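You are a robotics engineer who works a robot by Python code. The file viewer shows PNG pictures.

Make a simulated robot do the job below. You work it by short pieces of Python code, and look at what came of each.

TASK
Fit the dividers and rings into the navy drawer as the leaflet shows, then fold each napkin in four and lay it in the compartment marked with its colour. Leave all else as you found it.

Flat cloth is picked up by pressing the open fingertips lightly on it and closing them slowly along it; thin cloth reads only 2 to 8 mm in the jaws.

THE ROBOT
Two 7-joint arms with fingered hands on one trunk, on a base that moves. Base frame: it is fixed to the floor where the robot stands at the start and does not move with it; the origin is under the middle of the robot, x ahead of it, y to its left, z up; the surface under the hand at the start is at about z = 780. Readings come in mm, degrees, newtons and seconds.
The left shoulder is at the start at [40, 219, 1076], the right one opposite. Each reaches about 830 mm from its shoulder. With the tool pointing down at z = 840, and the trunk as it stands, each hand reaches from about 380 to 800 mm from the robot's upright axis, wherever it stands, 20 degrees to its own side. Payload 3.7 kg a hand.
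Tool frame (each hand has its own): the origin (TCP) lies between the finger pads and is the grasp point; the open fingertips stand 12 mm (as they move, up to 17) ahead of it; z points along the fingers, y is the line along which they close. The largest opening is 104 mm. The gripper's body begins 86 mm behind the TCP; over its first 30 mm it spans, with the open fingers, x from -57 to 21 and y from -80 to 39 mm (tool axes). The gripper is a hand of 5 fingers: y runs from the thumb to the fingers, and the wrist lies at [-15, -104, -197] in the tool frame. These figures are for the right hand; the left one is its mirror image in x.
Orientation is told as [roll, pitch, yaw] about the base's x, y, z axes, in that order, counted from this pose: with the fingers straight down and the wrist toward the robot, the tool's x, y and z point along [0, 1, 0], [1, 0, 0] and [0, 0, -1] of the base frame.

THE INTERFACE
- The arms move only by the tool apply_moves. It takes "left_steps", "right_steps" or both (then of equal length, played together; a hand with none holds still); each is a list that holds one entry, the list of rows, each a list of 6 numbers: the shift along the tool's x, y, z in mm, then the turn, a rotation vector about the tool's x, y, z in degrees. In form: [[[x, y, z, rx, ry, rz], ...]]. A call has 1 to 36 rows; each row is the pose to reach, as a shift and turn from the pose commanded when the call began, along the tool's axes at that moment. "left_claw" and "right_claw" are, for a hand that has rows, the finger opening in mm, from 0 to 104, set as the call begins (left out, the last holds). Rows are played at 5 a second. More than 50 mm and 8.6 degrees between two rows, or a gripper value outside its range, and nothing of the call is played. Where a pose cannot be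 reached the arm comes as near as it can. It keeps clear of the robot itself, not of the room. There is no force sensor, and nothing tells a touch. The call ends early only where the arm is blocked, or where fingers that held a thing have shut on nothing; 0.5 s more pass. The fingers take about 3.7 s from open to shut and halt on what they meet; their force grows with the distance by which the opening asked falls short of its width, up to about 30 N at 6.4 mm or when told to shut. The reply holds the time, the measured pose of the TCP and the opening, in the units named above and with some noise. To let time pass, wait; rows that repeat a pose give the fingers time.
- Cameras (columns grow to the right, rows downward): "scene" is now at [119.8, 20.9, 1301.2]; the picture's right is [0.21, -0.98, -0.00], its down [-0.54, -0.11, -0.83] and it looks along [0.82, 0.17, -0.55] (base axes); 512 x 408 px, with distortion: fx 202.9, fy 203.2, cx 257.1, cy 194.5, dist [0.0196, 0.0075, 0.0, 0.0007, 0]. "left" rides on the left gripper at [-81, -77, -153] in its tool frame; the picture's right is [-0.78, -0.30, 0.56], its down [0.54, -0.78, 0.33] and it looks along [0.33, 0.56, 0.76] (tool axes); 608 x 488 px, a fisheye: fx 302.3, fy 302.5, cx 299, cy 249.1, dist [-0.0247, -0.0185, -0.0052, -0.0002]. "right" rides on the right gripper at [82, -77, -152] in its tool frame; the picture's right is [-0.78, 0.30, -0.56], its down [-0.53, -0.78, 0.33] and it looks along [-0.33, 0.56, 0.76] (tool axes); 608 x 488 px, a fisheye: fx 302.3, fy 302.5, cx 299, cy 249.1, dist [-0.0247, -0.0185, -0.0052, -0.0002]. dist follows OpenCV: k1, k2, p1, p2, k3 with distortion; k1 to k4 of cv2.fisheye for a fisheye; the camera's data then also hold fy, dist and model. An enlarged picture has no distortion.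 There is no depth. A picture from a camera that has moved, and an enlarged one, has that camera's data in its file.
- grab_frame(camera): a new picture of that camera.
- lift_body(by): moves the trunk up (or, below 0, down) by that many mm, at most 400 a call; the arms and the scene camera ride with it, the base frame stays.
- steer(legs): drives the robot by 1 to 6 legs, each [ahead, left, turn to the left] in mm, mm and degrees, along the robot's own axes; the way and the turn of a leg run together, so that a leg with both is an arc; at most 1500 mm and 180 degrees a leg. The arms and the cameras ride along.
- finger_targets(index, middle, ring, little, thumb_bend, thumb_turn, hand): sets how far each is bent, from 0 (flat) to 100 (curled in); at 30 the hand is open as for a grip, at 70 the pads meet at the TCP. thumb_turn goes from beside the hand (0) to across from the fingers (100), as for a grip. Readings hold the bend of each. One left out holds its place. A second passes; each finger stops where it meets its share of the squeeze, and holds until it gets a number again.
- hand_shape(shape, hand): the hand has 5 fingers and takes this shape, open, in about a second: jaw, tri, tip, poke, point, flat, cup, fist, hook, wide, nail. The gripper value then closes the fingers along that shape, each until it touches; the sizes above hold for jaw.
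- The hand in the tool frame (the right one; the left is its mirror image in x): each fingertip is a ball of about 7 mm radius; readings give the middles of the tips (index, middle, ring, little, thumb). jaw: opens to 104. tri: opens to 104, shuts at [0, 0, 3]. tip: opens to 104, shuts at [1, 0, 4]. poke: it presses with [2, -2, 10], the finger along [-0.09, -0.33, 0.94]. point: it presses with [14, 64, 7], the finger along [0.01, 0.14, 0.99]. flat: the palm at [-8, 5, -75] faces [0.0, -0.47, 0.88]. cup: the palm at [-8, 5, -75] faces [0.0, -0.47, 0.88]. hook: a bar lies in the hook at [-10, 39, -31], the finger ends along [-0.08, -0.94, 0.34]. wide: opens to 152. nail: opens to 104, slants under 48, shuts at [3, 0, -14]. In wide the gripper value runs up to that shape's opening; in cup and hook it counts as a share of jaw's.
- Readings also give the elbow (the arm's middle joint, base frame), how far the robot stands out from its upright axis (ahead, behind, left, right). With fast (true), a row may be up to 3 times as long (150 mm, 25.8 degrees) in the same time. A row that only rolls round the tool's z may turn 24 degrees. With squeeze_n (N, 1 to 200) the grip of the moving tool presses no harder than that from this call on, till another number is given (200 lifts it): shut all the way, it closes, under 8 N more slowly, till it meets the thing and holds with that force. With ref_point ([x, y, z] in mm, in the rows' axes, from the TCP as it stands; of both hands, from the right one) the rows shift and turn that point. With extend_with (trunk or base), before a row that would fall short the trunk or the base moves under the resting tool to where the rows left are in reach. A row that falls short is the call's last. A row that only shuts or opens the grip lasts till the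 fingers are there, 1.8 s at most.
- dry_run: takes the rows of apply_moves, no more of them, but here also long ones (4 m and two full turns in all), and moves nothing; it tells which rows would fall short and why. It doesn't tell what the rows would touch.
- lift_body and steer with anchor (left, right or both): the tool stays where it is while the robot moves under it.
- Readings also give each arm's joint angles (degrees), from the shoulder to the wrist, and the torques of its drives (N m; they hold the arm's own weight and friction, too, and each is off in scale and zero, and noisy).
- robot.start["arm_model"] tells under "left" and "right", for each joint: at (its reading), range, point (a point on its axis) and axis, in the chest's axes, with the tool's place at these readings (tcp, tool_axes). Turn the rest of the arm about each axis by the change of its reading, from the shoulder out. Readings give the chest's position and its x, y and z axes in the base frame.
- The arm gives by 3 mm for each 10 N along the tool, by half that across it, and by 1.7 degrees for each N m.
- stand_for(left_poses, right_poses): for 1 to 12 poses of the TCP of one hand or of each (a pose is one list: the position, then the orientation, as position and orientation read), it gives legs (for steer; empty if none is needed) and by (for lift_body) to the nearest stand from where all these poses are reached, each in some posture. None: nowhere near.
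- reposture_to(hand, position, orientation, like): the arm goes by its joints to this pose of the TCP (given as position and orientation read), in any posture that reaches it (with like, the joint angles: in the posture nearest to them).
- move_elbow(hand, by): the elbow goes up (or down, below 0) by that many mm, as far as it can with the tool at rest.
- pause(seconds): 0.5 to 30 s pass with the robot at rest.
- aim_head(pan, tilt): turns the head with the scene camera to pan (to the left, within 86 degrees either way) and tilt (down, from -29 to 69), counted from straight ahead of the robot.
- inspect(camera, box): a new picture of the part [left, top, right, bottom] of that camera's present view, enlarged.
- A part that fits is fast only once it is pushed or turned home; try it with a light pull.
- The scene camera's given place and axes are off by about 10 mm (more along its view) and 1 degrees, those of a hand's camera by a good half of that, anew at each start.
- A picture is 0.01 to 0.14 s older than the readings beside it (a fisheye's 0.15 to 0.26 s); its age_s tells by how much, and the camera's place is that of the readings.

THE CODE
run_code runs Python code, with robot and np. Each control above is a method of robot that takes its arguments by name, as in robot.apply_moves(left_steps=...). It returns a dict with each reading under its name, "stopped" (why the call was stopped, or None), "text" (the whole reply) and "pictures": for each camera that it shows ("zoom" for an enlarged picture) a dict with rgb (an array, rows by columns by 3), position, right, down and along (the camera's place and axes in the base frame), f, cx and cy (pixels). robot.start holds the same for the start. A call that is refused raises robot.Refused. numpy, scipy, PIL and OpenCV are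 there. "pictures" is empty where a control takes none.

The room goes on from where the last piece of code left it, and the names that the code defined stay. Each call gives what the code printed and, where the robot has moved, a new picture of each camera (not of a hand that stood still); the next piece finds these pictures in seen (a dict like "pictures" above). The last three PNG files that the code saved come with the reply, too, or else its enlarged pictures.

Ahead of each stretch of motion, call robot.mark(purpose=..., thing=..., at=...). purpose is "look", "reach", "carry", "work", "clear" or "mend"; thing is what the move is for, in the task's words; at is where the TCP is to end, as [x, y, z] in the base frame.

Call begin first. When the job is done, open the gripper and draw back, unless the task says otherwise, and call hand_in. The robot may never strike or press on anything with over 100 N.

Request:
begin()

```text
The code runs in /workdir/runs/start0.
t: 0.0
left_position: [407.2, 129.1, 1416.9]
left_orientation: [0.0, -0.1, 0.6]
left_opening: 103.7
left_shape: jaw
left_bend: [30.0, 30.0, 30.0, 30.0, 30.0, 97.0]
left_fingertips: [[-6.6, 58.4, 2.7], [11.0, 59.3, 4.7], [27.8, 60.5, 1.5], [43.0, 57.3, -18.5], [-0.2, -59.0, 1.9]]
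left_joint angles: [160.6, 4.7, -119.1, 28.4, -52.5, 108.1, -158.5]
left_joint torques: [9.11, 2.31, 1.7, -3.68, -0.25, -0.76, 0.13]
left_elbow: [155.0, 227.8, 1373.0]
right_position: [443.8, -206.1, 1377.6]
right_orientation: [-0.2, 0.2, 0.1]
right_opening: 103.7
right_shape: jaw
right_bend: [30.0, 30.0, 30.0, 30.0, 30.0, 97.0]
right_fingertips: [[5.9, 57.8, 3.5], [-11.2, 58.3, 4.2], [-28.0, 59.4, 0.2], [-42.4, 57.3, -18.8], [-1.0, -58.8, 1.9]]
right_joint angles: [154.6, 20.6, -105.8, 44.2, -68.0, 104.8, -157.3]
right_joint torques: [9.88, -2.47, 2.52, -2.3, -0.44, -0.82, -0.11]
right_elbow: [175.0, -313.0, 1348.1]
trunk travel left (down, up): [-314.0, 158.0]
robot x, y, heading: [-2.3, -3.2, -0.1]
stands out: [520.0, 390.0, 300.0, 380.0]
chest position: [0.5, -0.2, 1078.2]
chest axes: [[1.0, 0.0, -0.0004], [0.0, 1.0, 0.0002], [0.0004, -0.0002, 1.0]]
head pan, tilt: [12.0, 33.4]
at 0 s; pictures: scene, right, left
```

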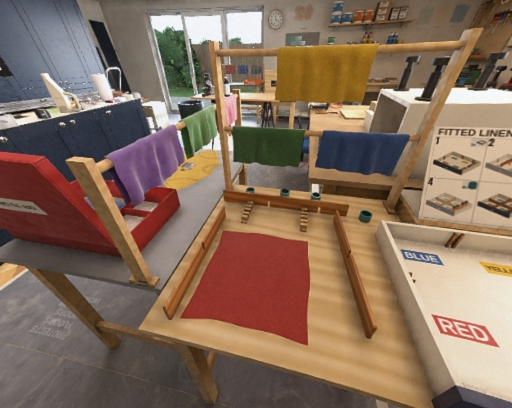

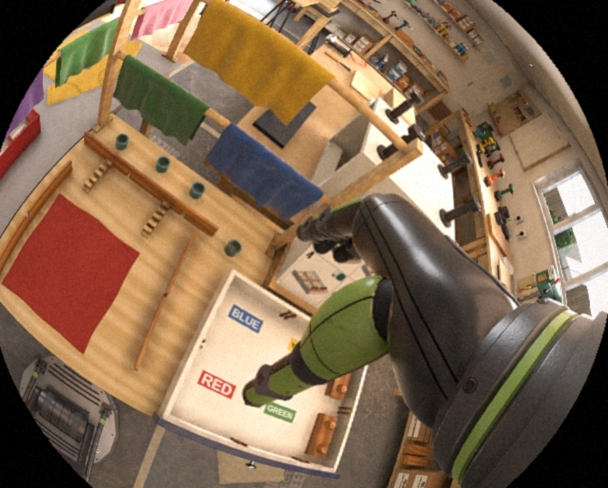

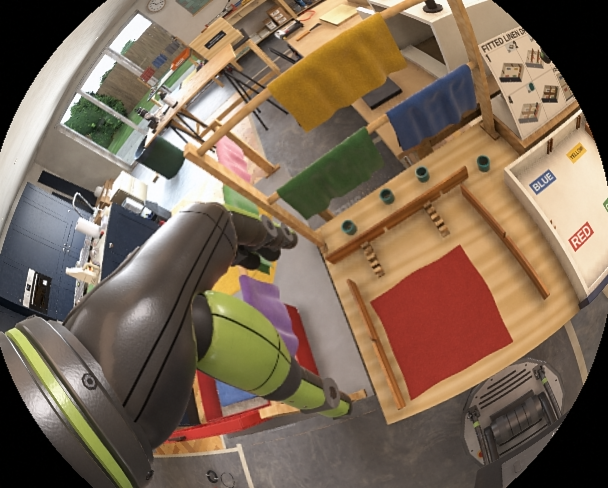

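```python
print(robot.start.keys())
for k,v in robot.start.items():
    if k not in ('pictures','text'): print(k, v)
for k,p in robot.start['pictures'].items():
    print(k, {a:b for a,b in p.items() if a!='rgb'})
r=robot.inspect(camera='scene', box=[412,115,512,235])
r=robot.inspect(camera='scene', box=[150,170,400,370])
r=robot.inspect(camera='right', box=[150,250,390,488])
```

```text
dict_keys(['stopped', 'text', 't', 'left_position', 'left_orientation', 'left_opening', 'left_shape', 'left_bend', 'left_fingertips', 'left_joint angles', 'left_joint torques', 'left_elbow', 'right_position', 'right_orientation', 'right_opening', 'right_shape', 'right_bend', 'right_fingertips', 'right_joint angles', 'right_joint torques', 'right_elbow', 'trunk travel left (down, up)', 'robot x, y, heading', 'stands out', 'chest position', 'chest axes', 'head pan, tilt', 'pictures', 'arm_model'])
stopped None
t 0.0
left_position [407.2, 129.1, 1416.9]
left_orientation [0.0, -0.1, 0.6]
left_opening 103.7
left_shape jaw
left_bend [30.0, 30.0, 30.0, 30.0, 30.0, 97.0]
left_fingertips [[-6.6, 58.4, 2.7], [11.0, 59.3, 4.7], [27.8, 60.5, 1.5], [43.0, 57.3, -18.5], [-0.2, -59.0, 1.9]]
left_joint angles [160.6, 4.7, -119.1, 28.4, -52.5, 108.1, -158.5]
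left_joint torques [9.11, 2.31, 1.7, -3.68, -0.25, -0.76, 0.13]
left_elbow [155.0, 227.8, 1373.0]
right_position [443.8, -206.1, 1377.6]
right_orientation [-0.2, 0.2, 0.1]
right_opening 103.7
right_shape jaw
right_bend [30.0, 30.0, 30.0, 30.0, 30.0, 97.0]
right_fingertips [[5.9, 57.8, 3.5], [-11.2, 58.3, 4.2], [-28.0, 59.4, 0.2], [-42.4, 57.3, -18.8], [-1.0, -58.8, 1.9]]
right_joint angles [154.6, 20.6, -105.8, 44.2, -68.0, 104.8, -157.3]
right_joint torques [9.88, -2.47, 2.52, -2.3, -0.44, -0.82, -0.11]
right_elbow [175.0, -313.0, 1348.1]
trunk travel left (down, up) [-314.0, 158.0]
robot x, y, heading [-2.3, -3.2, -0.1]
stands out [520.0, 390.0, 300.0, 380.0]
chest position [0.5, -0.2, 1078.2]
chest axes [[1.0, 0.0, -0.0004], [0.0, 1.0, 0.0002], [0.0004, -0.0002, 1.0]]
head pan, tilt [12.0, 33.4]
arm_model {'left': {'at': [160.6, 4.68, -119.07, 28.42, -52.5, 108.13, -158.54], 'range': [[-66.0, 170.0], [-23.0, 147.0], [-147.0, 147.0], [2.0, 144.0], [-164.0, 164.0], [-115.0, 115.0], [-172.0, 172.0]], 'point': [[39.6, 150.9, -1.8], [39.6, 219.4, -1.8], [71.0, 227.2, 87.6], [154.1, 227.9, 294.5], [197.5, 211.9, 378.4], [301.0, 143.7, 534.2], [334.3, 144.0, 490.4]], 'axis': [[0.0, -1.0, 0.0002], [-0.9434, 0.0001, 0.3317], [-0.3306, -0.0818, -0.9402], [0.8114, 0.4842, -0.3274], [-0.5202, 0.3426, -0.7823], [0.2825, 0.9335, 0.221], [-0.6041, -0.0058, 0.7969]], 'slides': [False, False, False, False, False, False, False], 'tcp': [406.2, 129.7, 337.3], 'tool_axes': [[-0.0098, 1.0, -0.0001], [0.9999, 0.0098, 0.0029], [0.0029, -0.0001, -1.0]]}, 'right': {'at': [154.58, 20.59, -105.75, 44.22, -68.02, 104.79, -157.34], 'range': [[-66.0, 170.0], [-23.0, 147.0], [-147.0, 147.0], [2.0, 144.0], [-164.0, 164.0], [-115.0, 115.0], [-172.0, 172.0]], 'point': [[39.6, -150.4, -1.8], [39.6, -218.9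, -1.7], [77.8, -252.3, 78.7], [174.7, -312.4, 270.3], [227.2, -294.9, 348.5], [338.7, -220.0, 495.5], [371.7, -220.1, 451.5]], 'axis': [[0.0, -1.0, 0.0002], [0.9033, -0.0001, -0.4289], [0.4015, -0.3515, 0.8457], [-0.8284, 0.2543, 0.499], [0.5601, 0.3764, 0.738], [-0.3102, 0.9213, -0.2345], [0.5997, -0.0017, -0.8002]], 'slides': [False, False, False, False, False, False, False], 'tcp': [442.6, -205.5, 297.9], 'tool_axes': [[-0.002, 1.0, -0.0037], [1.0, 0.002, -0.0026], [-0.0026, -0.0037, -1.0]]}}
scene {'position': array([ 119.8,   20.9, 1301.2]), 'right': array([ 2.085e-01, -9.780e-01, -3.000e-04]), 'down': array([-0.5386, -0.1145, -0.8348]), 'along': array([ 0.8164,  0.1742, -0.5506]), 'f': 202.9, 'cx': 257.1, 'cy': 194.5, 'fy': 203.2, 'dist': array([0.0196, 0.0075, 0.    , 0.0007, 0.    ]), 'model': 'radial', 'age_s': 0.044}
right {'position': array([ 367.5, -123.7, 1529.1]), 'right': array([ 0.3007, -0.7738,  0.5575]), 'down': array([-0.777 , -0.5377, -0.3272]), 'along': array([ 0.553 , -0.3347, -0.763 ]), 'f': 302.3, 'cx': 299.0, 'cy': 249.1, 'fy': 302.5, 'dist': array([-0.0247, -0.0185, -0.0052, -0.0002]), 'model': 'fisheye', 'age_s': 0.188}
left {'position': array([ 331.8,   46.8, 1569.4]), 'right': array([-0.2876, -0.7788, -0.5576]), 'down': array([-0.7821,  0.527 , -0.3326]), 'along': array([ 0.5528,  0.3404, -0.7607]), 'f': 302.3, 'cx': 299.0, 'cy': 249.1, 'fy': 302.5, 'dist': array([-0.0247, -0.0185, -0.0052, -0.0002]), 'model': 'fisheye', 'age_s': 0.166}
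at 0 s; pictures: 002_zoom.png, 003_zoom.png, 004_zoom.png
```

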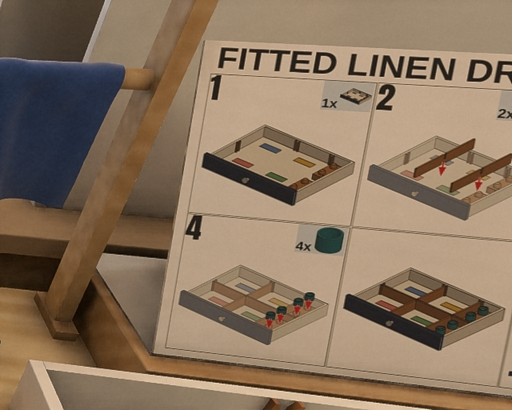

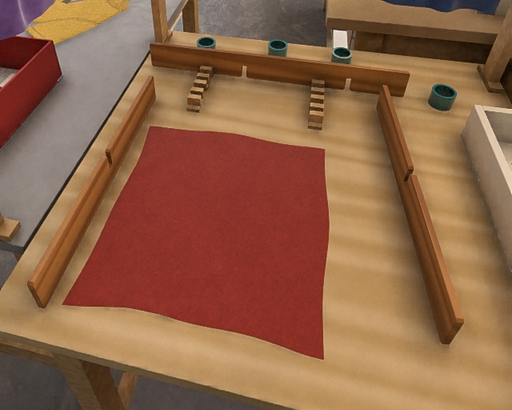

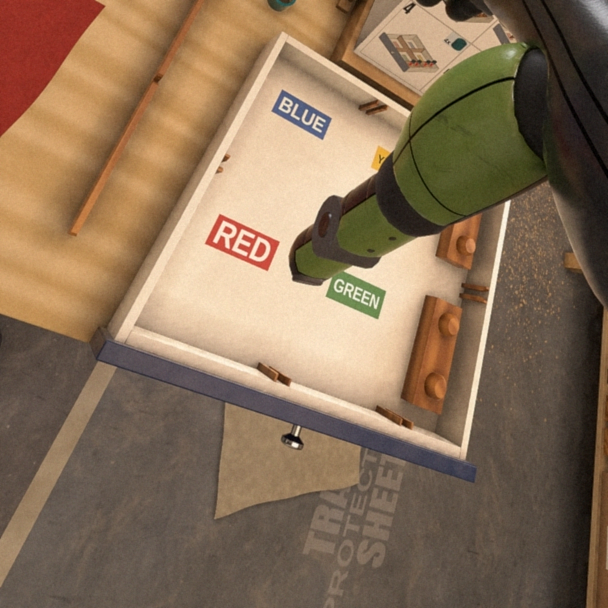

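```python
S0=robot.start['pictures']
robot.mark(purpose='look', thing='leaflet and navy drawer', at=robot.start['right_position'])
r=robot.aim_head(pan=-30, tilt=33)
print(r['text'])
S1=r['pictures']
print({a:b for a,b in S1['scene'].items() if a!='rgb'})
```

```text
t: 1.5
left_position: [406.7, 129.5, 1417.1]
left_orientation: [0.0, -0.1, 0.6]
left_opening: 103.7
left_shape: jaw
left_bend: [30.0, 30.0, 30.0, 30.0, 30.0, 97.0]
left_fingertips: [[-6.6, 58.4, 2.7], [11.0, 59.3, 4.7], [27.8, 60.5, 1.5], [43.0, 57.3, -18.5], [-0.2, -59.0, 1.9]]
left_joint angles: [160.6, 4.7, -119.1, 28.4, -52.5, 108.2, -158.6]
left_joint torques: [8.95, 2.43, 1.89, -3.37, -0.25, -0.78, 0.13]
left_elbow: [154.1, 228.0, 1372.9]
right_position: [444.0, -206.0, 1377.2]
right_orientation: [-0.2, 0.2, 0.1]
right_opening: 103.7
right_shape: jaw
right_bend: [30.0, 30.0, 30.0, 30.0, 30.0, 97.0]
right_fingertips: [[5.9, 57.8, 3.5], [-11.2, 58.3, 4.2], [-28.0, 59.4, 0.2], [-42.4, 57.3, -18.8], [-1.0, -58.8, 1.9]]
right_joint angles: [154.5, 20.6, -105.7, 44.3, -68.0, 104.8, -157.3]
right_joint torques: [9.81, -2.68, 2.64, -2.26, -0.44, -0.81, -0.14]
right_elbow: [176.0, -313.0, 1348.0]
trunk travel left (down, up): [-314.0, 158.0]
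robot x, y, heading: [-2.3, -3.2, -0.1]
stands out: [520.0, 390.0, 300.0, 380.0]
chest position: [0.4, -0.3, 1078.2]
chest axes: [[1.0, 0.0, -0.0004], [0.0, 1.0, 0.0003], [0.0004, -0.0003, 1.0]]
head pan, tilt: [-30.1, 32.9]
Traceback (most recent call last):
  File "code2", line 6, in <module>
    print({a:b for a,b in S1['scene'].items() if a!='rgb'})
                          ~~^^^^^^^^^
KeyError: 'scene'
at 1 s; pictures: scene
```

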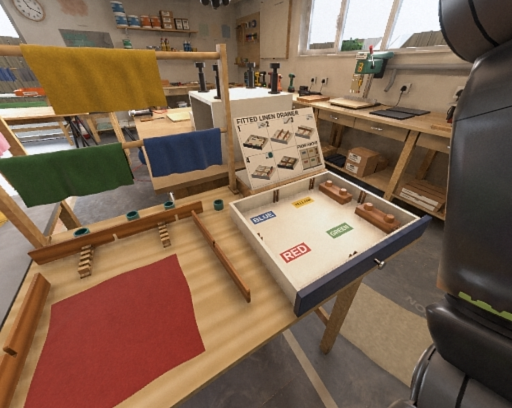

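```python
S1=dict(seen)
print({a:b for a,b in S1['scene'].items() if a!='rgb'})
r=robot.inspect(camera='scene', box=[228,100,333,195])
print({a:b for a,b in r['pictures']['zoom'].items() if a!='rgb'})
r=robot.inspect(camera='scene', box=[270,110,330,175])
r=robot.inspect(camera='scene', box=[225,160,440,325])
```

```text
{'position': array([ 108.6,  -51.3, 1302. ]), 'right': array([-0.5011, -0.8654,  0.    ]), 'down': array([-0.4708,  0.2727, -0.839 ]), 'along': array([ 0.7261, -0.4205, -0.5441]), 'f': 202.9, 'cx': 257.1, 'cy': 194.5, 'fy': 203.2, 'dist': array([0.0196, 0.0075, 0.    , 0.0007, 0.    ]), 'model': 'radial', 'age_s': 0.033}
{'position': array([ 108.6,  -51.3, 1302. ]), 'right': array([-0.5011, -0.8654,  0.    ]), 'down': array([-0.4708,  0.2727, -0.839 ]), 'along': array([ 0.7261, -0.4205, -0.5441]), 'f': 880.6, 'cx': 155.0, 'cy': 407.3, 'age_s': 0.033}
at 1 s; pictures: 007_zoom.png, 008_zoom.png, 009_zoom.png
```

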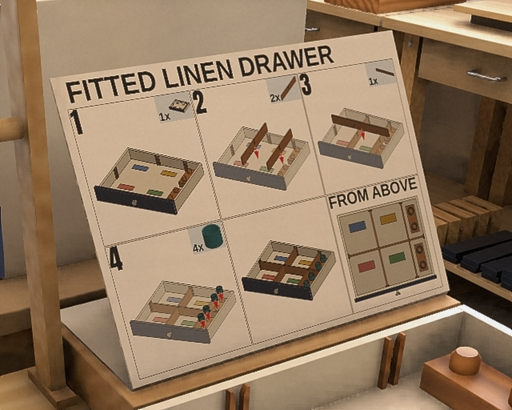

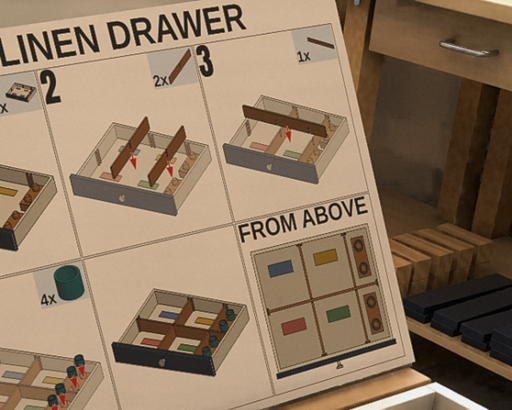

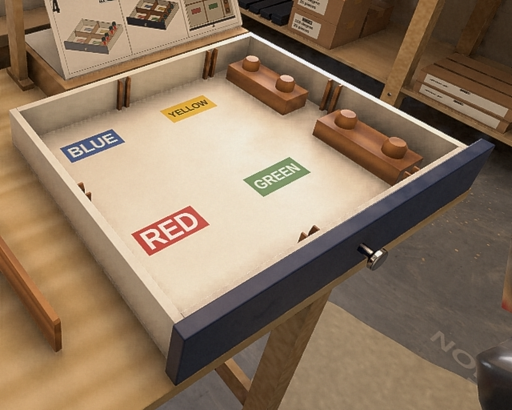

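```python
import cv2, numpy as np, pickle, os
from PIL import Image, ImageDraw
from scipy.spatial.transform import Rotation as Rot
np.set_printoptions(precision=1, suppress=True)
def ray(p,u,v):
    fy=p.get('fy',p['f'])
    x=(u-p['cx'])/p['f']; y=(v-p['cy'])/fy
    m=p.get('model')
    if m=='fisheye':
        td=np.hypot(x,y); k=p['dist']; t=td
        for i in range(20):
            t=t-(t*(1+k[0]*t**2+k[1]*t**4+k[2]*t**6+k[3]*t**8)-td)/(1+3*k[0]*t**2+5*k[1]*t**4+7*k[2]*t**6+9*k[3]*t**8)
        s=np.sin(t)/max(td,1e-9)
        d=np.array([x*s,y*s,np.cos(t)])
    elif m=='radial':
        K=np.array([[p['f'],0,p['cx']],[0,fy,p['cy']],[0,0,1]])
        q=cv2.undistortPointsIter(np.array([[[u,v]]],float),K,np.array(p['dist'],float),None,None,(3,50,1e-9))[0,0]
        d=np.array([q[0],q[1],1])
    else: d=np.array([x,y,1])
    d=d[0]*p['right']+d[1]*p['down']+d[2]*p['along']
    return np.array(p['position'],float), d/np.linalg.norm(d)
def onz(p,u,v,z):
    o,d=ray(p,u,v); return o+d*(z-o[2])/d[2]
def onax(p,u,v,ax,val):
    o,d=ray(p,u,v); return o+d*(val-o[ax])/d[ax]
def proj(p,P):
    P=np.asarray(P,float); q=P-p['position']
    X=q@p['right'];Y=q@p['down'];Z=q@p['along']
    fy=p.get('fy',p['f']); m=p.get('model')
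    if m=='fisheye':
        r=np.hypot(X,Y); t=np.arctan2(r,Z);k=p['dist']
        td=t*(1+k[0]*t**2+k[1]*t**4+k[2]*t**6+k[3]*t**8)
        x=X/np.maximum(r,1e-9)*td;y=Y/np.maximum(r,1e-9)*td
    elif m=='radial':
        x=X/Z;y=Y/Z;k=p['dist'];r2=x*x+y*y
        c=1+k[0]*r2+k[1]*r2**2+k[4]*r2**3
        x,y=x*c+2*k[2]*x*y+k[3]*(r2+2*x*x), y*c+k[2]*(r2+2*y*y)+2*k[3]*x*y
    else: x=X/Z;y=Y/Z
    return np.stack([x*p['f']+p['cx'], y*fy+p['cy']],-1)
def tri(*obs):
    A=np.zeros((3,3));b=np.zeros(3);rs=[]
    for p,u,v in obs:
        o,d=ray(p,u,v);M=np.eye(3)-np.outer(d,d);A+=M;b+=M@o;rs.append((o,M))
    X=np.linalg.solve(A,b)
    return X,[round(float(np.linalg.norm(M@(X-o))),1) for o,M in rs]
def ortho(p,x0,x1,y0,y1,z,s=2.0,grid=50):
    # top view: up = +x, left = +y
    xs=np.arange(x1,x0,-1/s); ys=np.arange(y1,y0,-1/s)
    X,Y=np.meshgrid(xs,ys,indexing='ij')
    uv=proj(p,np.stack([X,Y,np.full_like(X,z)],-1)).astype(np.float32)
    im=cv2.remap(p['rgb'],uv[...,0],uv[...,1],cv2.INTER_CUBIC)
    im=np.ascontiguousarray(im)
    if grid:
        ov=im.copy()
        for x in np.arange(np.ceil(x0/grid)*grid,x1,grid):
            r=int(round((x1-x)*s)); cv2.line(ov,(0,r),(im.shape[1],r),(0,255,255),1); cv2.putText(im,str(int(x)),(2,r-2),0,0.4,(255,255,255),1);cv2.putText(ov,str(int(x)),(2,r-2),0,0.4,(255,255,255),1)
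        for y in np.arange(np.ceil(y0/grid)*grid,y1,grid):
            c=int(round((y1-y)*s)); cv2.line(ov,(c,0),(c,im.shape[0]),(0,255,255),1); cv2.putText(im,str(int(y)),(c+2,12),0,0.4,(255,255,255),1);cv2.putText(ov,str(int(y)),(c+2,12),0,0.4,(255,255,255),1)
        im=cv2.addWeighted(im,0.7,ov,0.3,0)
    return im
def save(im,name): Image.fromarray(im).save(name)
def zoom(cam,box):
    return robot.inspect(camera=cam,box=[int(round(b)) for b in box])['pictures']['zoom']
def up(p,k=2):
    return cv2.resize(p['rgb'],None,fx=k,fy=k,interpolation=cv2.INTER_CUBIC)
save(ortho(S0['scene'],250,950,-750,500,780,s=1),'a.png')
save(ortho(S1['scene'],250,950,-750,500,780,s=1),'b.png')
save(ortho(S0['right'],250,950,-750,500,780,s=1),'c.png')
```

```text
at 1 s; pictures: a.png, b.png, c.png
```

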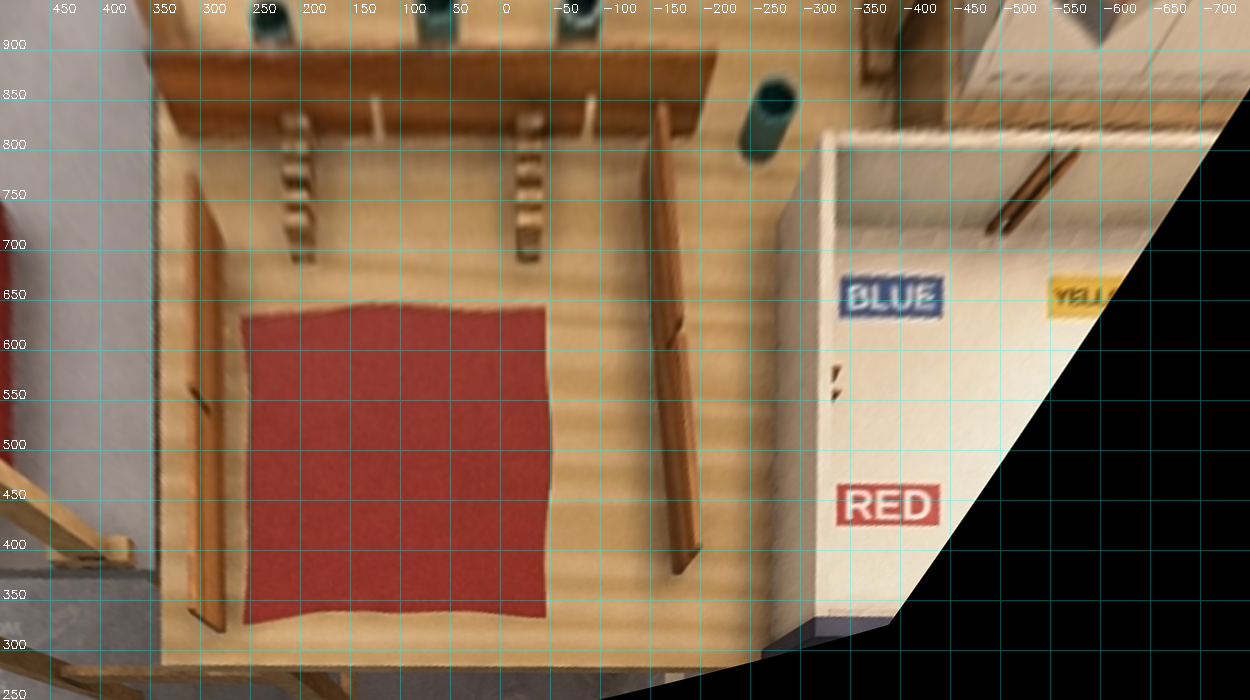

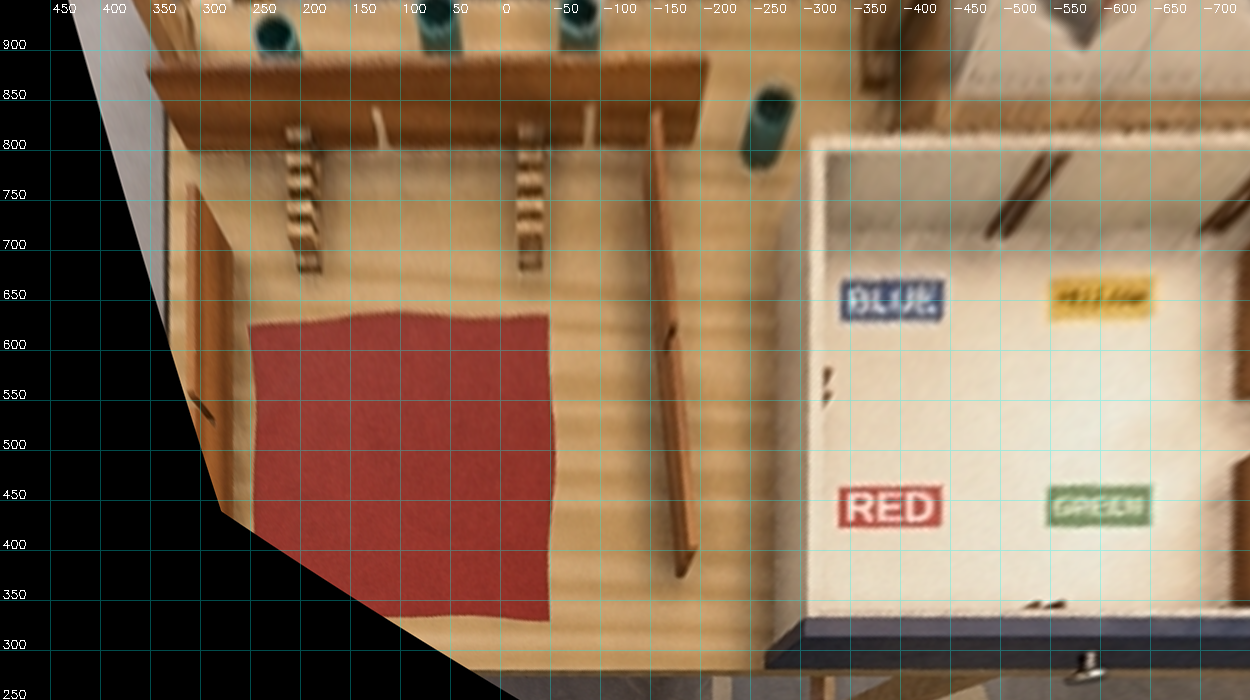

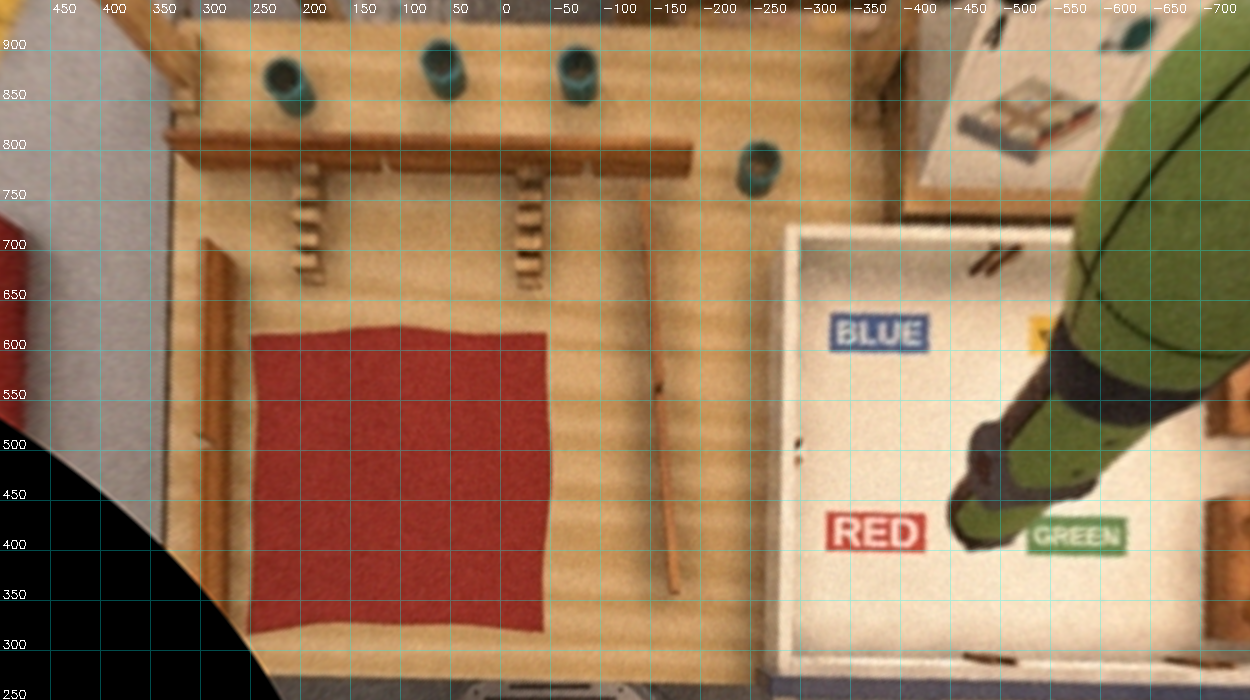

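```python
Z={}
Z['s_peg']=zoom('scene',[340,185,420,245])
Z['s_back']=zoom('scene',[255,165,355,225])
Z['r_peg']=zoom('right',[290,360,380,480])
save(up(Z['s_peg']),'a.png');save(up(Z['s_back']),'b.png');save(up(Z['r_peg'],1.5),'c.png')
```

```text
at 1 s; pictures: a.png, b.png, c.png
```

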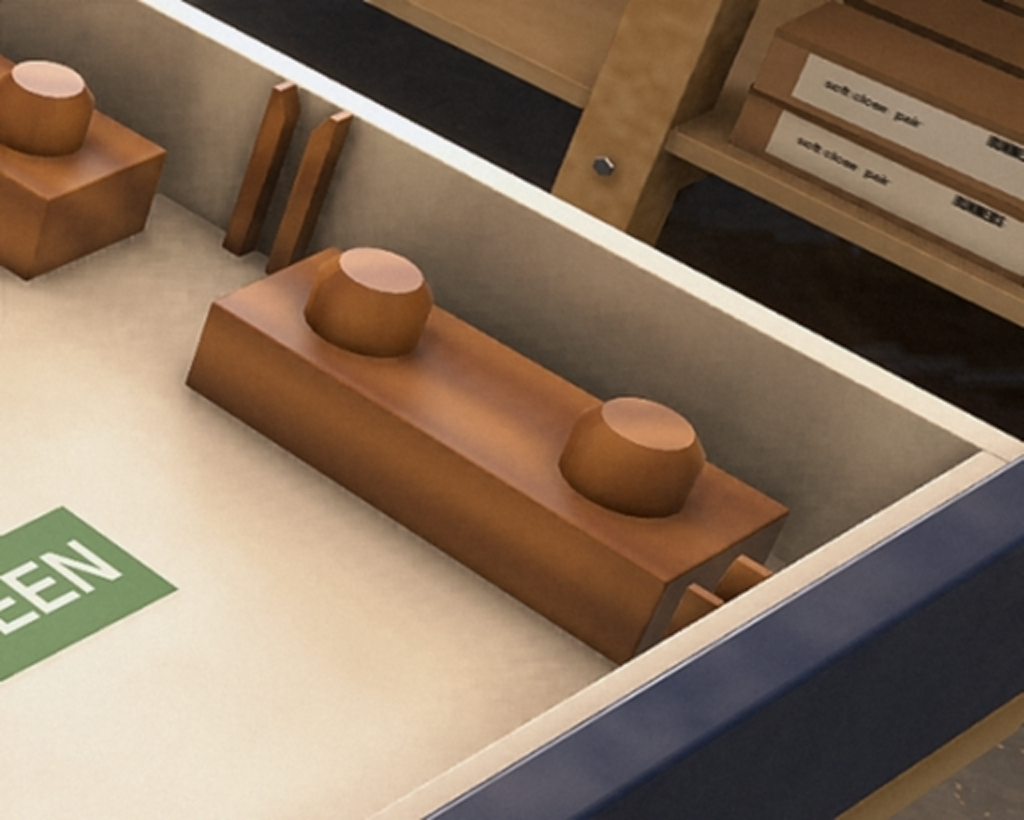

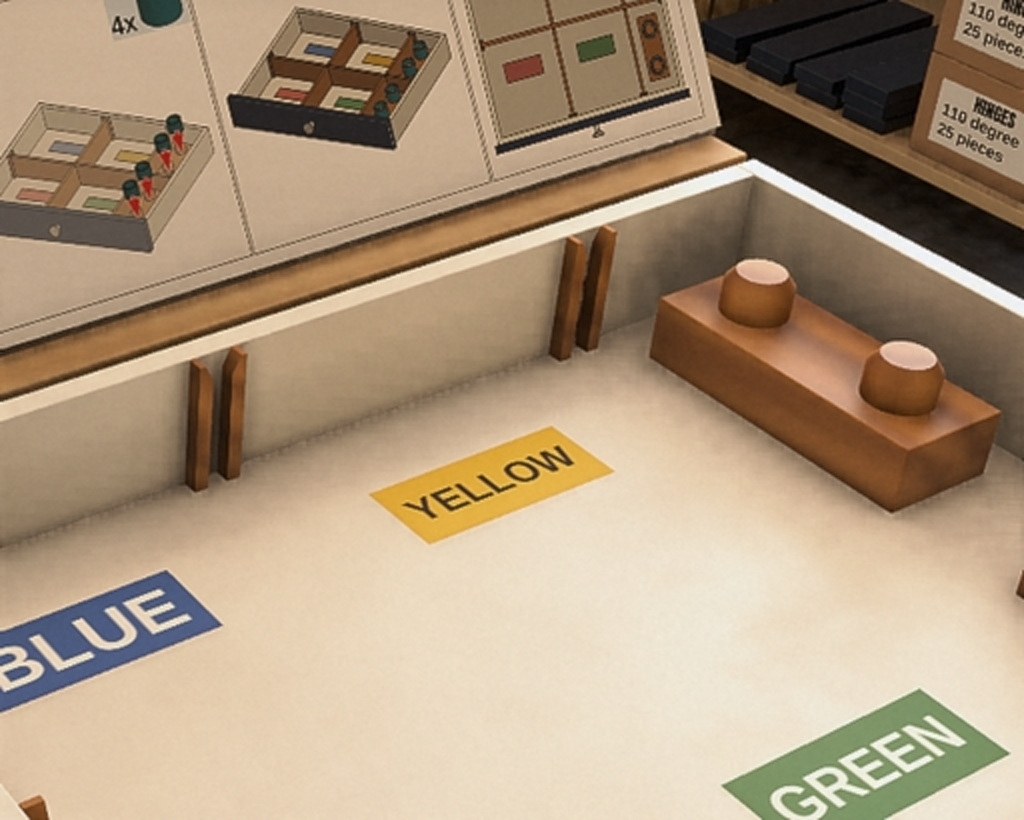

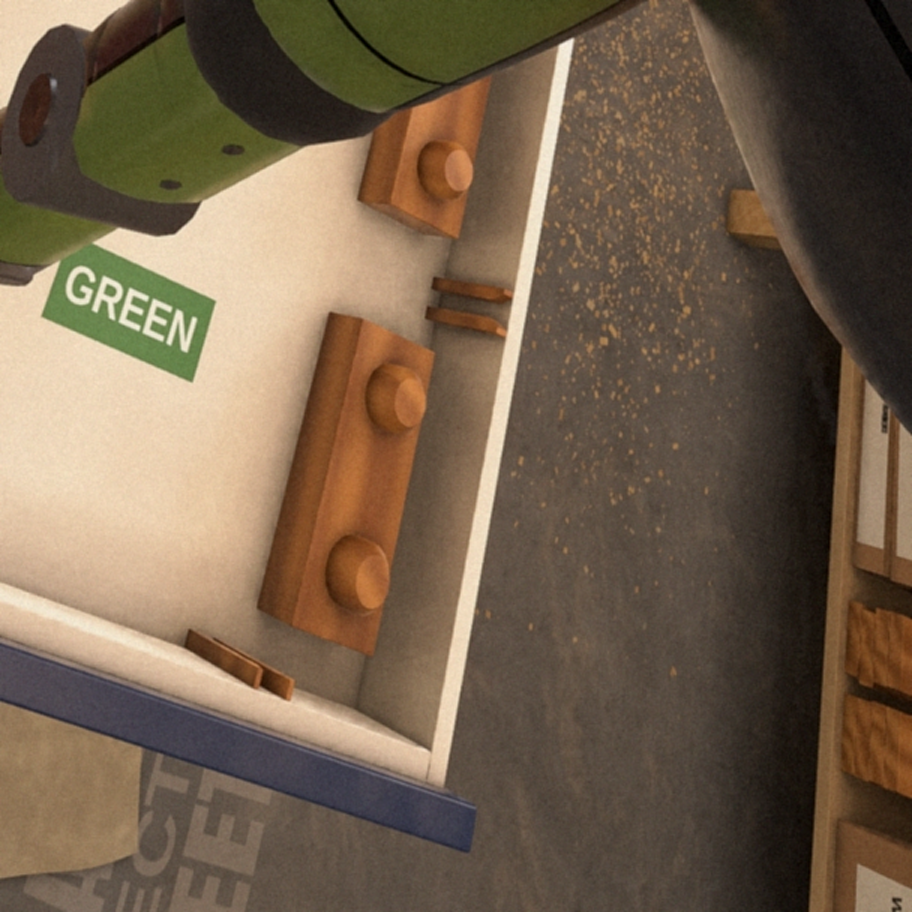

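```python
Z['l_tab']=zoom('left',[320,150,570,430])
Z['r_tab']=zoom('right',[0,120,260,390])
Z['s_tab']=zoom('scene',[0,185,270,408])
save(up(Z['l_tab'],1.5),'a.png');save(up(Z['r_tab'],1.5),'b.png');save(up(Z['s_tab']),'c.png')
```

```text
at 1 s; pictures: a.png, b.png, c.png
```

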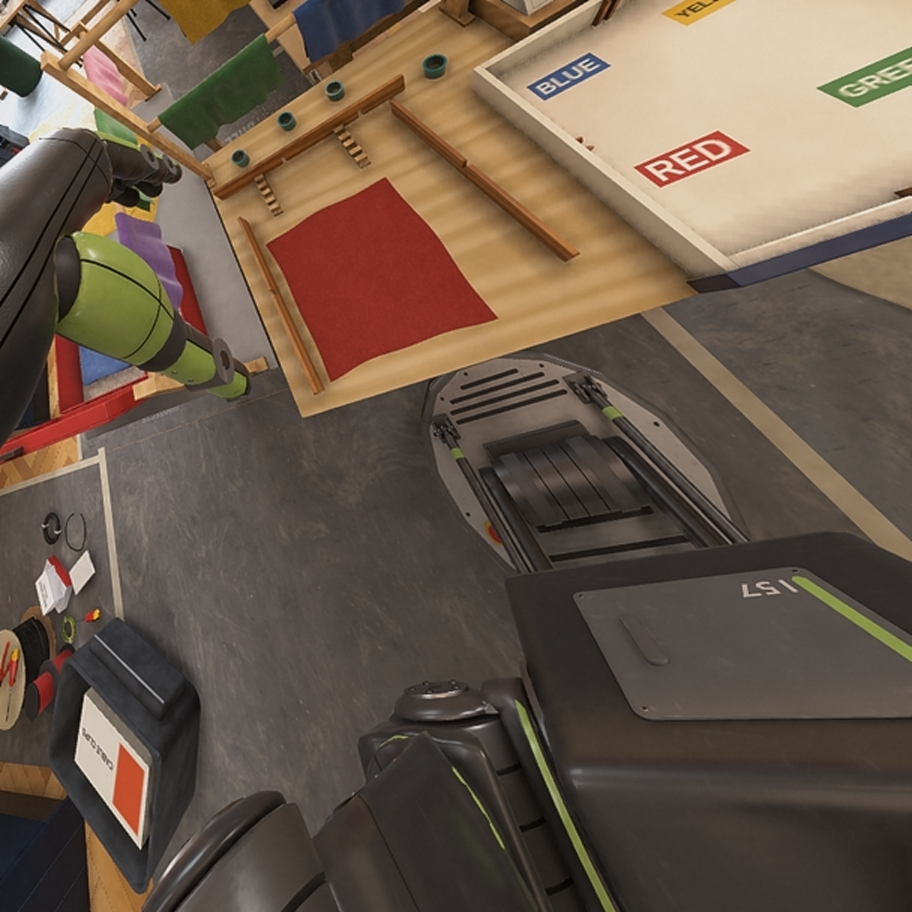

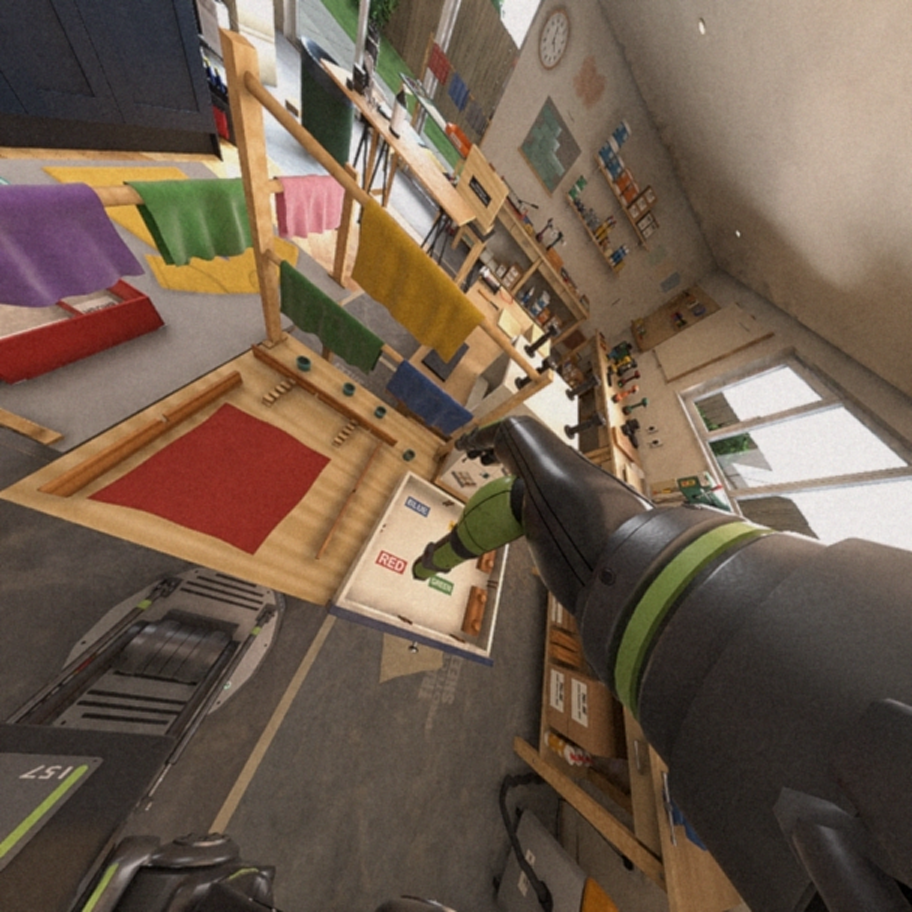

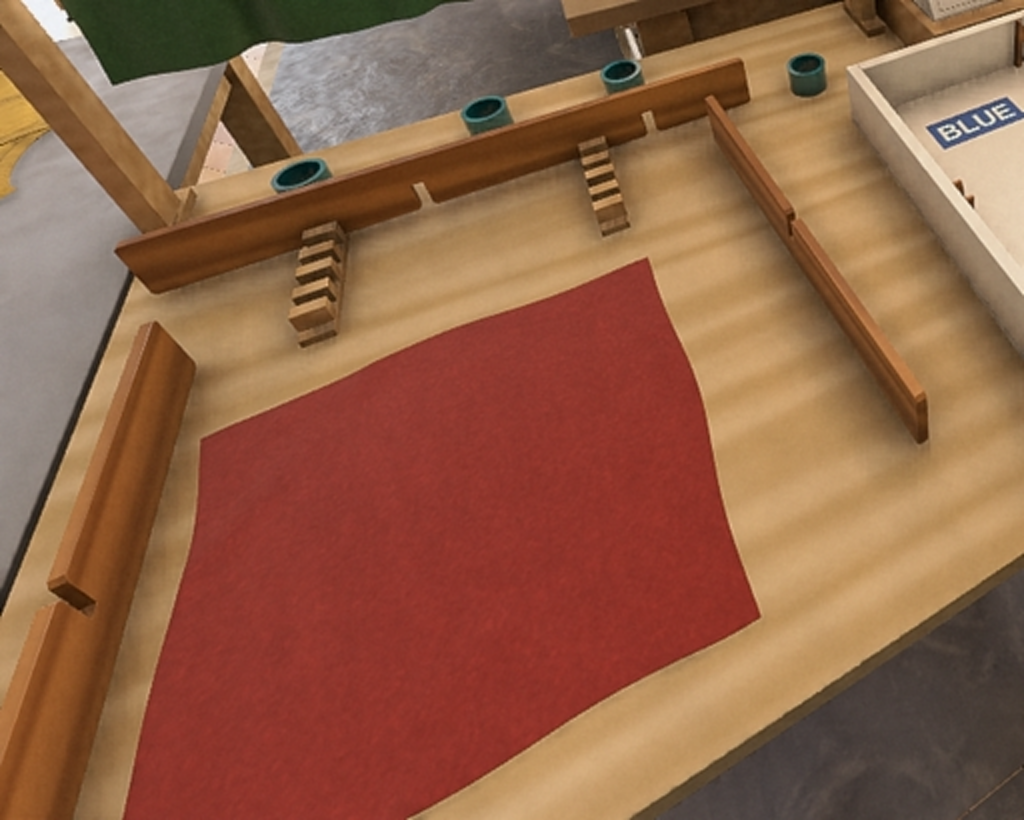

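```python
for k in ['l_tab','r_tab','r_peg']: print(k,{a:b for a,b in Z[k].items() if a!='rgb'})
CUR={'scene':S1['scene'],'left':robot.grab_frame(camera='left')['pictures']['left'],'right':robot.grab_frame(camera='right')['pictures']['right']}
def zoomat(cam,P,half=None,px=None):
    p=CUR[cam]; uv=proj(p,np.array(P,float)); H,W=p['rgb'].shape[:2]
    if px is None:
        d=np.linalg.norm(np.array(P)-p['position']); px=half/d*p['f']
    l,t,r_,b=uv[0]-px,uv[1]-px,uv[0]+px,uv[1]+px
    return zoom(cam,[max(0,l),max(0,t),min(W,r_),min(H,b)])
def patch(p,uv,h=24,k=5,label=''):
    u0,v0=int(round(uv[0]))-h,int(round(uv[1]))-h
    M=np.array([[k,0,-u0*k],[0,k,-v0*k]],float)
    im=cv2.warpAffine(p['rgb'],M,(2*h*k,2*h*k),flags=cv2.INTER_CUBIC)
    cv2.putText(im,f'{label} {u0},{v0}',(2,12),0,0.45,(255,255,0),1)
    return im
def mont(ims,n):
    h=max(i.shape[0] for i in ims);w=max(i.shape[1] for i in ims)
    R=(len(ims)+n-1)//n; o=np.zeros((R*h,n*w,3),np.uint8)
    for j,i in enumerate(ims): o[j//n*h:j//n*h+i.shape[0], j%n*w:j%n*w+i.shape[1]]=i
    return o
Z['l_nap']=zoomat('left',[470,100,780],px=75)
Z['r_nap']=zoomat('right',[470,100,780],px=75)
Z['l_dr']=zoomat('left',[500,-400,780],px=60)
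Z['r_dr']=zoomat('right',[500,-400,780],px=90)
save(mont([Z[k]['rgb'] for k in ['l_nap','r_nap','l_dr','r_dr']],2),'a.png')
for k in ['l_nap','r_nap','l_dr','r_dr']: print(k,Z[k]['rgb'].shape,{a:b for a,b in Z[k].items() if a!='rgb'})
```

```text
l_tab {'position': array([ 331.4,   47.1, 1569.6]), 'right': array([-0.3, -0.8, -0.6]), 'down': array([-0.8,  0.5, -0.3]), 'along': array([ 0.6,  0.3, -0.8]), 'f': 226.6, 'cx': 121.9, 'cy': 121.9, 'age_s': 0.189}
r_tab {'position': array([ 367.7, -123.6, 1528.8]), 'right': array([ 0.3, -0.8,  0.6]), 'down': array([-0.8, -0.5, -0.3]), 'along': array([ 0.6, -0.3, -0.8]), 'f': 141.7, 'cx': 303.8, 'cy': 303.8, 'age_s': 0.211}
r_peg {'position': array([ 367.7, -123.6, 1528.8]), 'right': array([ 0.3, -0.8,  0.6]), 'down': array([-0.8, -0.5, -0.3]), 'along': array([ 0.6, -0.3, -0.8]), 'f': 935.7, 'cx': 151.6, 'cy': -361.2, 'age_s': 0.211}
l_nap (608, 608, 3) {'position': array([ 331.4,   47.1, 1569.6]), 'right': array([-0.3, -0.8, -0.6]), 'down': array([-0.8,  0.5, -0.3]), 'along': array([ 0.6,  0.3, -0.8]), 'f': 758.2, 'cx': -165.9, 'cy': 48.0, 'age_s': 0.189}
r_nap (608, 608, 3) {'position': array([ 367.7, -123.6, 1528.8]), 'right': array([ 0.3, -0.8,  0.6]), 'down': array([-0.8, -0.5, -0.3]), 'along': array([ 0.6, -0.3, -0.8]), 'f': 447.4, 'cx': 868.6, 'cy': 243.2, 'age_s': 0.211}
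l_dr (608, 608, 3) {'position': array([ 331.4,   47.1, 1569.6]), 'right': array([-0.3, -0.8, -0.6]), 'down': array([-0.8,  0.5, -0.3]), 'along': array([ 0.6,  0.3, -0.8]), 'f': 267.1, 'cx': 35.0, 'cy': 572.7, 'age_s': 0.189}
r_dr (608, 608, 3) {'position': array([ 367.7, -123.6, 1528.8]), 'right': array([ 0.3, -0.8,  0.6]), 'down': array([-0.8, -0.5, -0.3]), 'along': array([ 0.6, -0.3, -0.8]), 'f': 706.2, 'cx': 515.6, 'cy': -51.6, 'age_s': 0.211}
at 1 s; pictures: a.png
```

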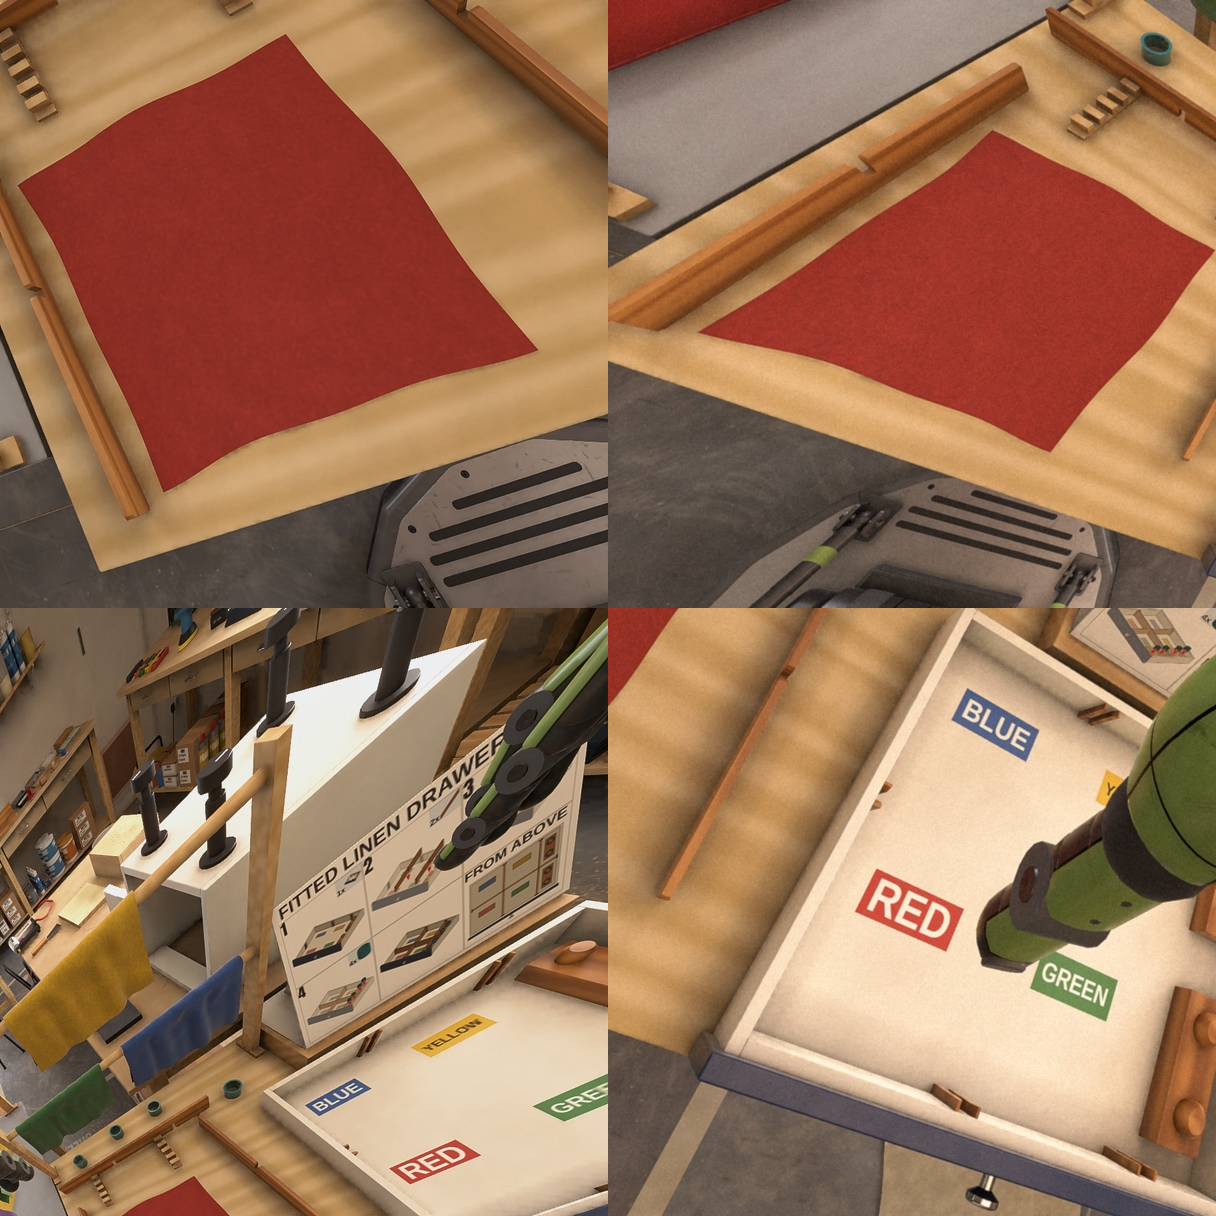

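```python
np.set_printoptions(precision=2, suppress=True)
def ortho_raw(p,x0,x1,y0,y1,z,s):
    return ortho(p,x0,x1,y0,y1,z,s=s,grid=0)
def colmask(im,col):
    hsv=cv2.cvtColor(cv2.GaussianBlur(im,(3,3),0),cv2.COLOR_RGB2HSV).astype(int)
    h,s,v=hsv[...,0]*2,hsv[...,1],hsv[...,2]
    if col=='red': m=((h<14)|(h>345))&(s>105)
    if col=='blue': m=(h>195)&(h<255)&(s>50)
    if col=='green': m=(h>70)&(h<160)&(s>55)
    if col=='yellow': m=(h>33)&(h<58)&(s>135)
    return m.astype(np.uint8)
def quadfit(m):
    m=cv2.morphologyEx(m,cv2.MORPH_CLOSE,np.ones((9,9),np.uint8))
    cs,_=cv2.findContours(m,cv2.RETR_EXTERNAL,cv2.CHAIN_APPROX_NONE)
    c=max(cs,key=cv2.contourArea)[:,0,:].astype(float)
    box=cv2.boxPoints(cv2.minAreaRect(c.astype(np.float32))).astype(float)
    lines=[]
    for i in range(4):
        a,b=box[i],box[(i+1)%4];L=np.linalg.norm(b-a);t=(b-a)/L;n=np.array([-t[1],t[0]])
        s=(c-a)@t;d=np.abs((c-a)@n);sel=(s>0.15*L)&(s<0.85*L)&(d<10)
        vx,vy,x0,y0=cv2.fitLine(c[sel].astype(np.float32),cv2.DIST_HUBER,0,0.01,0.01).ravel()
        lines.append((np.array([x0,y0]),np.array([vx,vy])))
    out=[]
    for i in range(4):
        (p1,d1),(p2,d2)=lines[i-1],lines[i]
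        t=np.linalg.solve(np.array([d1,-d2]).T,p2-p1);out.append(p1+t[0]*d1)
    return np.array(out)
def label_obs(p,col,cen,z=788,h=(55,85)):
    s=3;x0,x1,y0,y1=cen[0]-h[0],cen[0]+h[0],cen[1]-h[1],cen[1]+h[1]
    im=ortho_raw(p,x0,x1,y0,y1,z,s);q=quadfit(colmask(im,col))
    P=np.stack([x1-q[:,1]/s,y1-q[:,0]/s,np.full(4,z)],1);c=P.mean(0);out={}
    for k in range(4):
        nm=col+'_'+('f' if P[k,0]>c[0] else 'n')+('l' if P[k,1]>c[1] else 'r')
        out[nm]=proj(p,P[k]); cv2.circle(im,(int(q[k,0]),int(q[k,1])),3,(0,255,255),-1)
    return out,im,P
OBS=[]  # (cam, poseid, picture, name, u, v)
ims=[]
LC={'red':(430,-385),'blue':(630,-385),'green':(430,-590),'yellow':(630,-590)}
Z['s_dr']=zoom('scene',[235,185,365,275])
for cam,pid,p,cols in [('scene','s1',Z['s_dr'],['red','blue','green','yellow']),('scene','s0',S0['scene'],['red','blue']),('left','l0',Z['l_dr'],['red','blue','yellow']),('right','r0',Z['r_dr'],['red','blue'])]:
    for c in cols:
        o,im,P=label_obs(p,c,LC[c]);ims.append(im);print(pid,c,P.mean(0),np.ptp(P,axis=0))
        for nm,uv in o.items(): OBS.append((cam,pid,p,nm,uv[0],uv[1]))
save(cv2.resize(mont(ims,4),None,fx=.6,fy=.6),'a.png')
```

```text
s1 red [ 436.57 -384.26  788.  ] [ 40.13 101.55   0.  ]
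s1 blue [ 639.11 -386.28  788.  ] [ 38.88 100.21   0.  ]
s1 green [ 437.26 -589.17  788.  ] [ 39.78 101.67   0.  ]
s1 yellow [ 641.24 -591.76  788.  ] [ 40.74 102.65   0.  ]
s0 red [ 440.55 -381.22  788.  ] [ 39.56 100.38   0.  ]
s0 blue [ 656.03 -408.27  788.  ] [ 15.45 378.32   0.  ]
l0 red [ 421.16 -379.26  788.  ] [40.01 98.87  0.  ]
l0 blue [ 619.01 -380.23  788.  ] [37.05 96.49  0.  ]
l0 yellow [ 617.53 -578.78  788.  ] [39.05 98.49  0.  ]
r0 red [ 417.11 -374.59  788.  ] [40.42 98.59  0.  ]
r0 blue [ 613.96 -377.99  788.  ] [38.05 96.4   0.  ]
at 1 s; pictures: a.png
```

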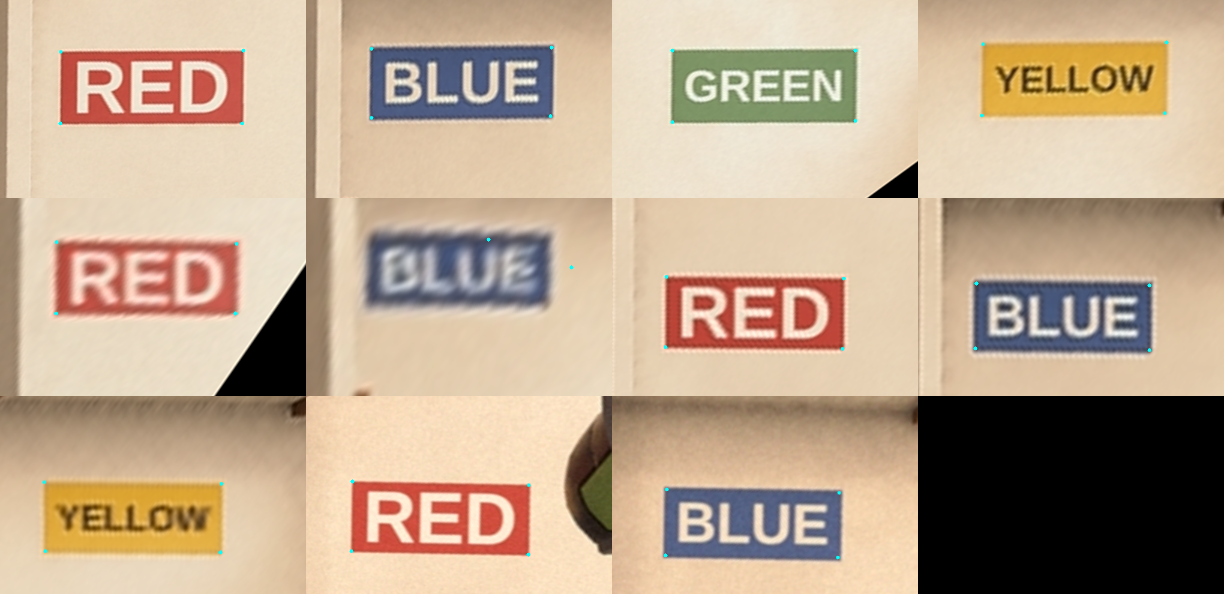

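```python
OBS=[o for o in OBS if not(o[1]=='s0' and o[3].startswith('blue'))]
Z['s_rack']=zoom('scene',[0,30,245,230])
Z['l_rack']=zoom('left',[270,10,480,220])
Z['r_rack']=zoom('right',[130,10,340,220])
save(up(Z['s_rack']),'a.png');save(up(Z['l_rack'],1.5),'b.png');save(up(Z['r_rack'],1.5),'c.png')
```

```text
at 1 s; pictures: a.png, b.png, c.png
```

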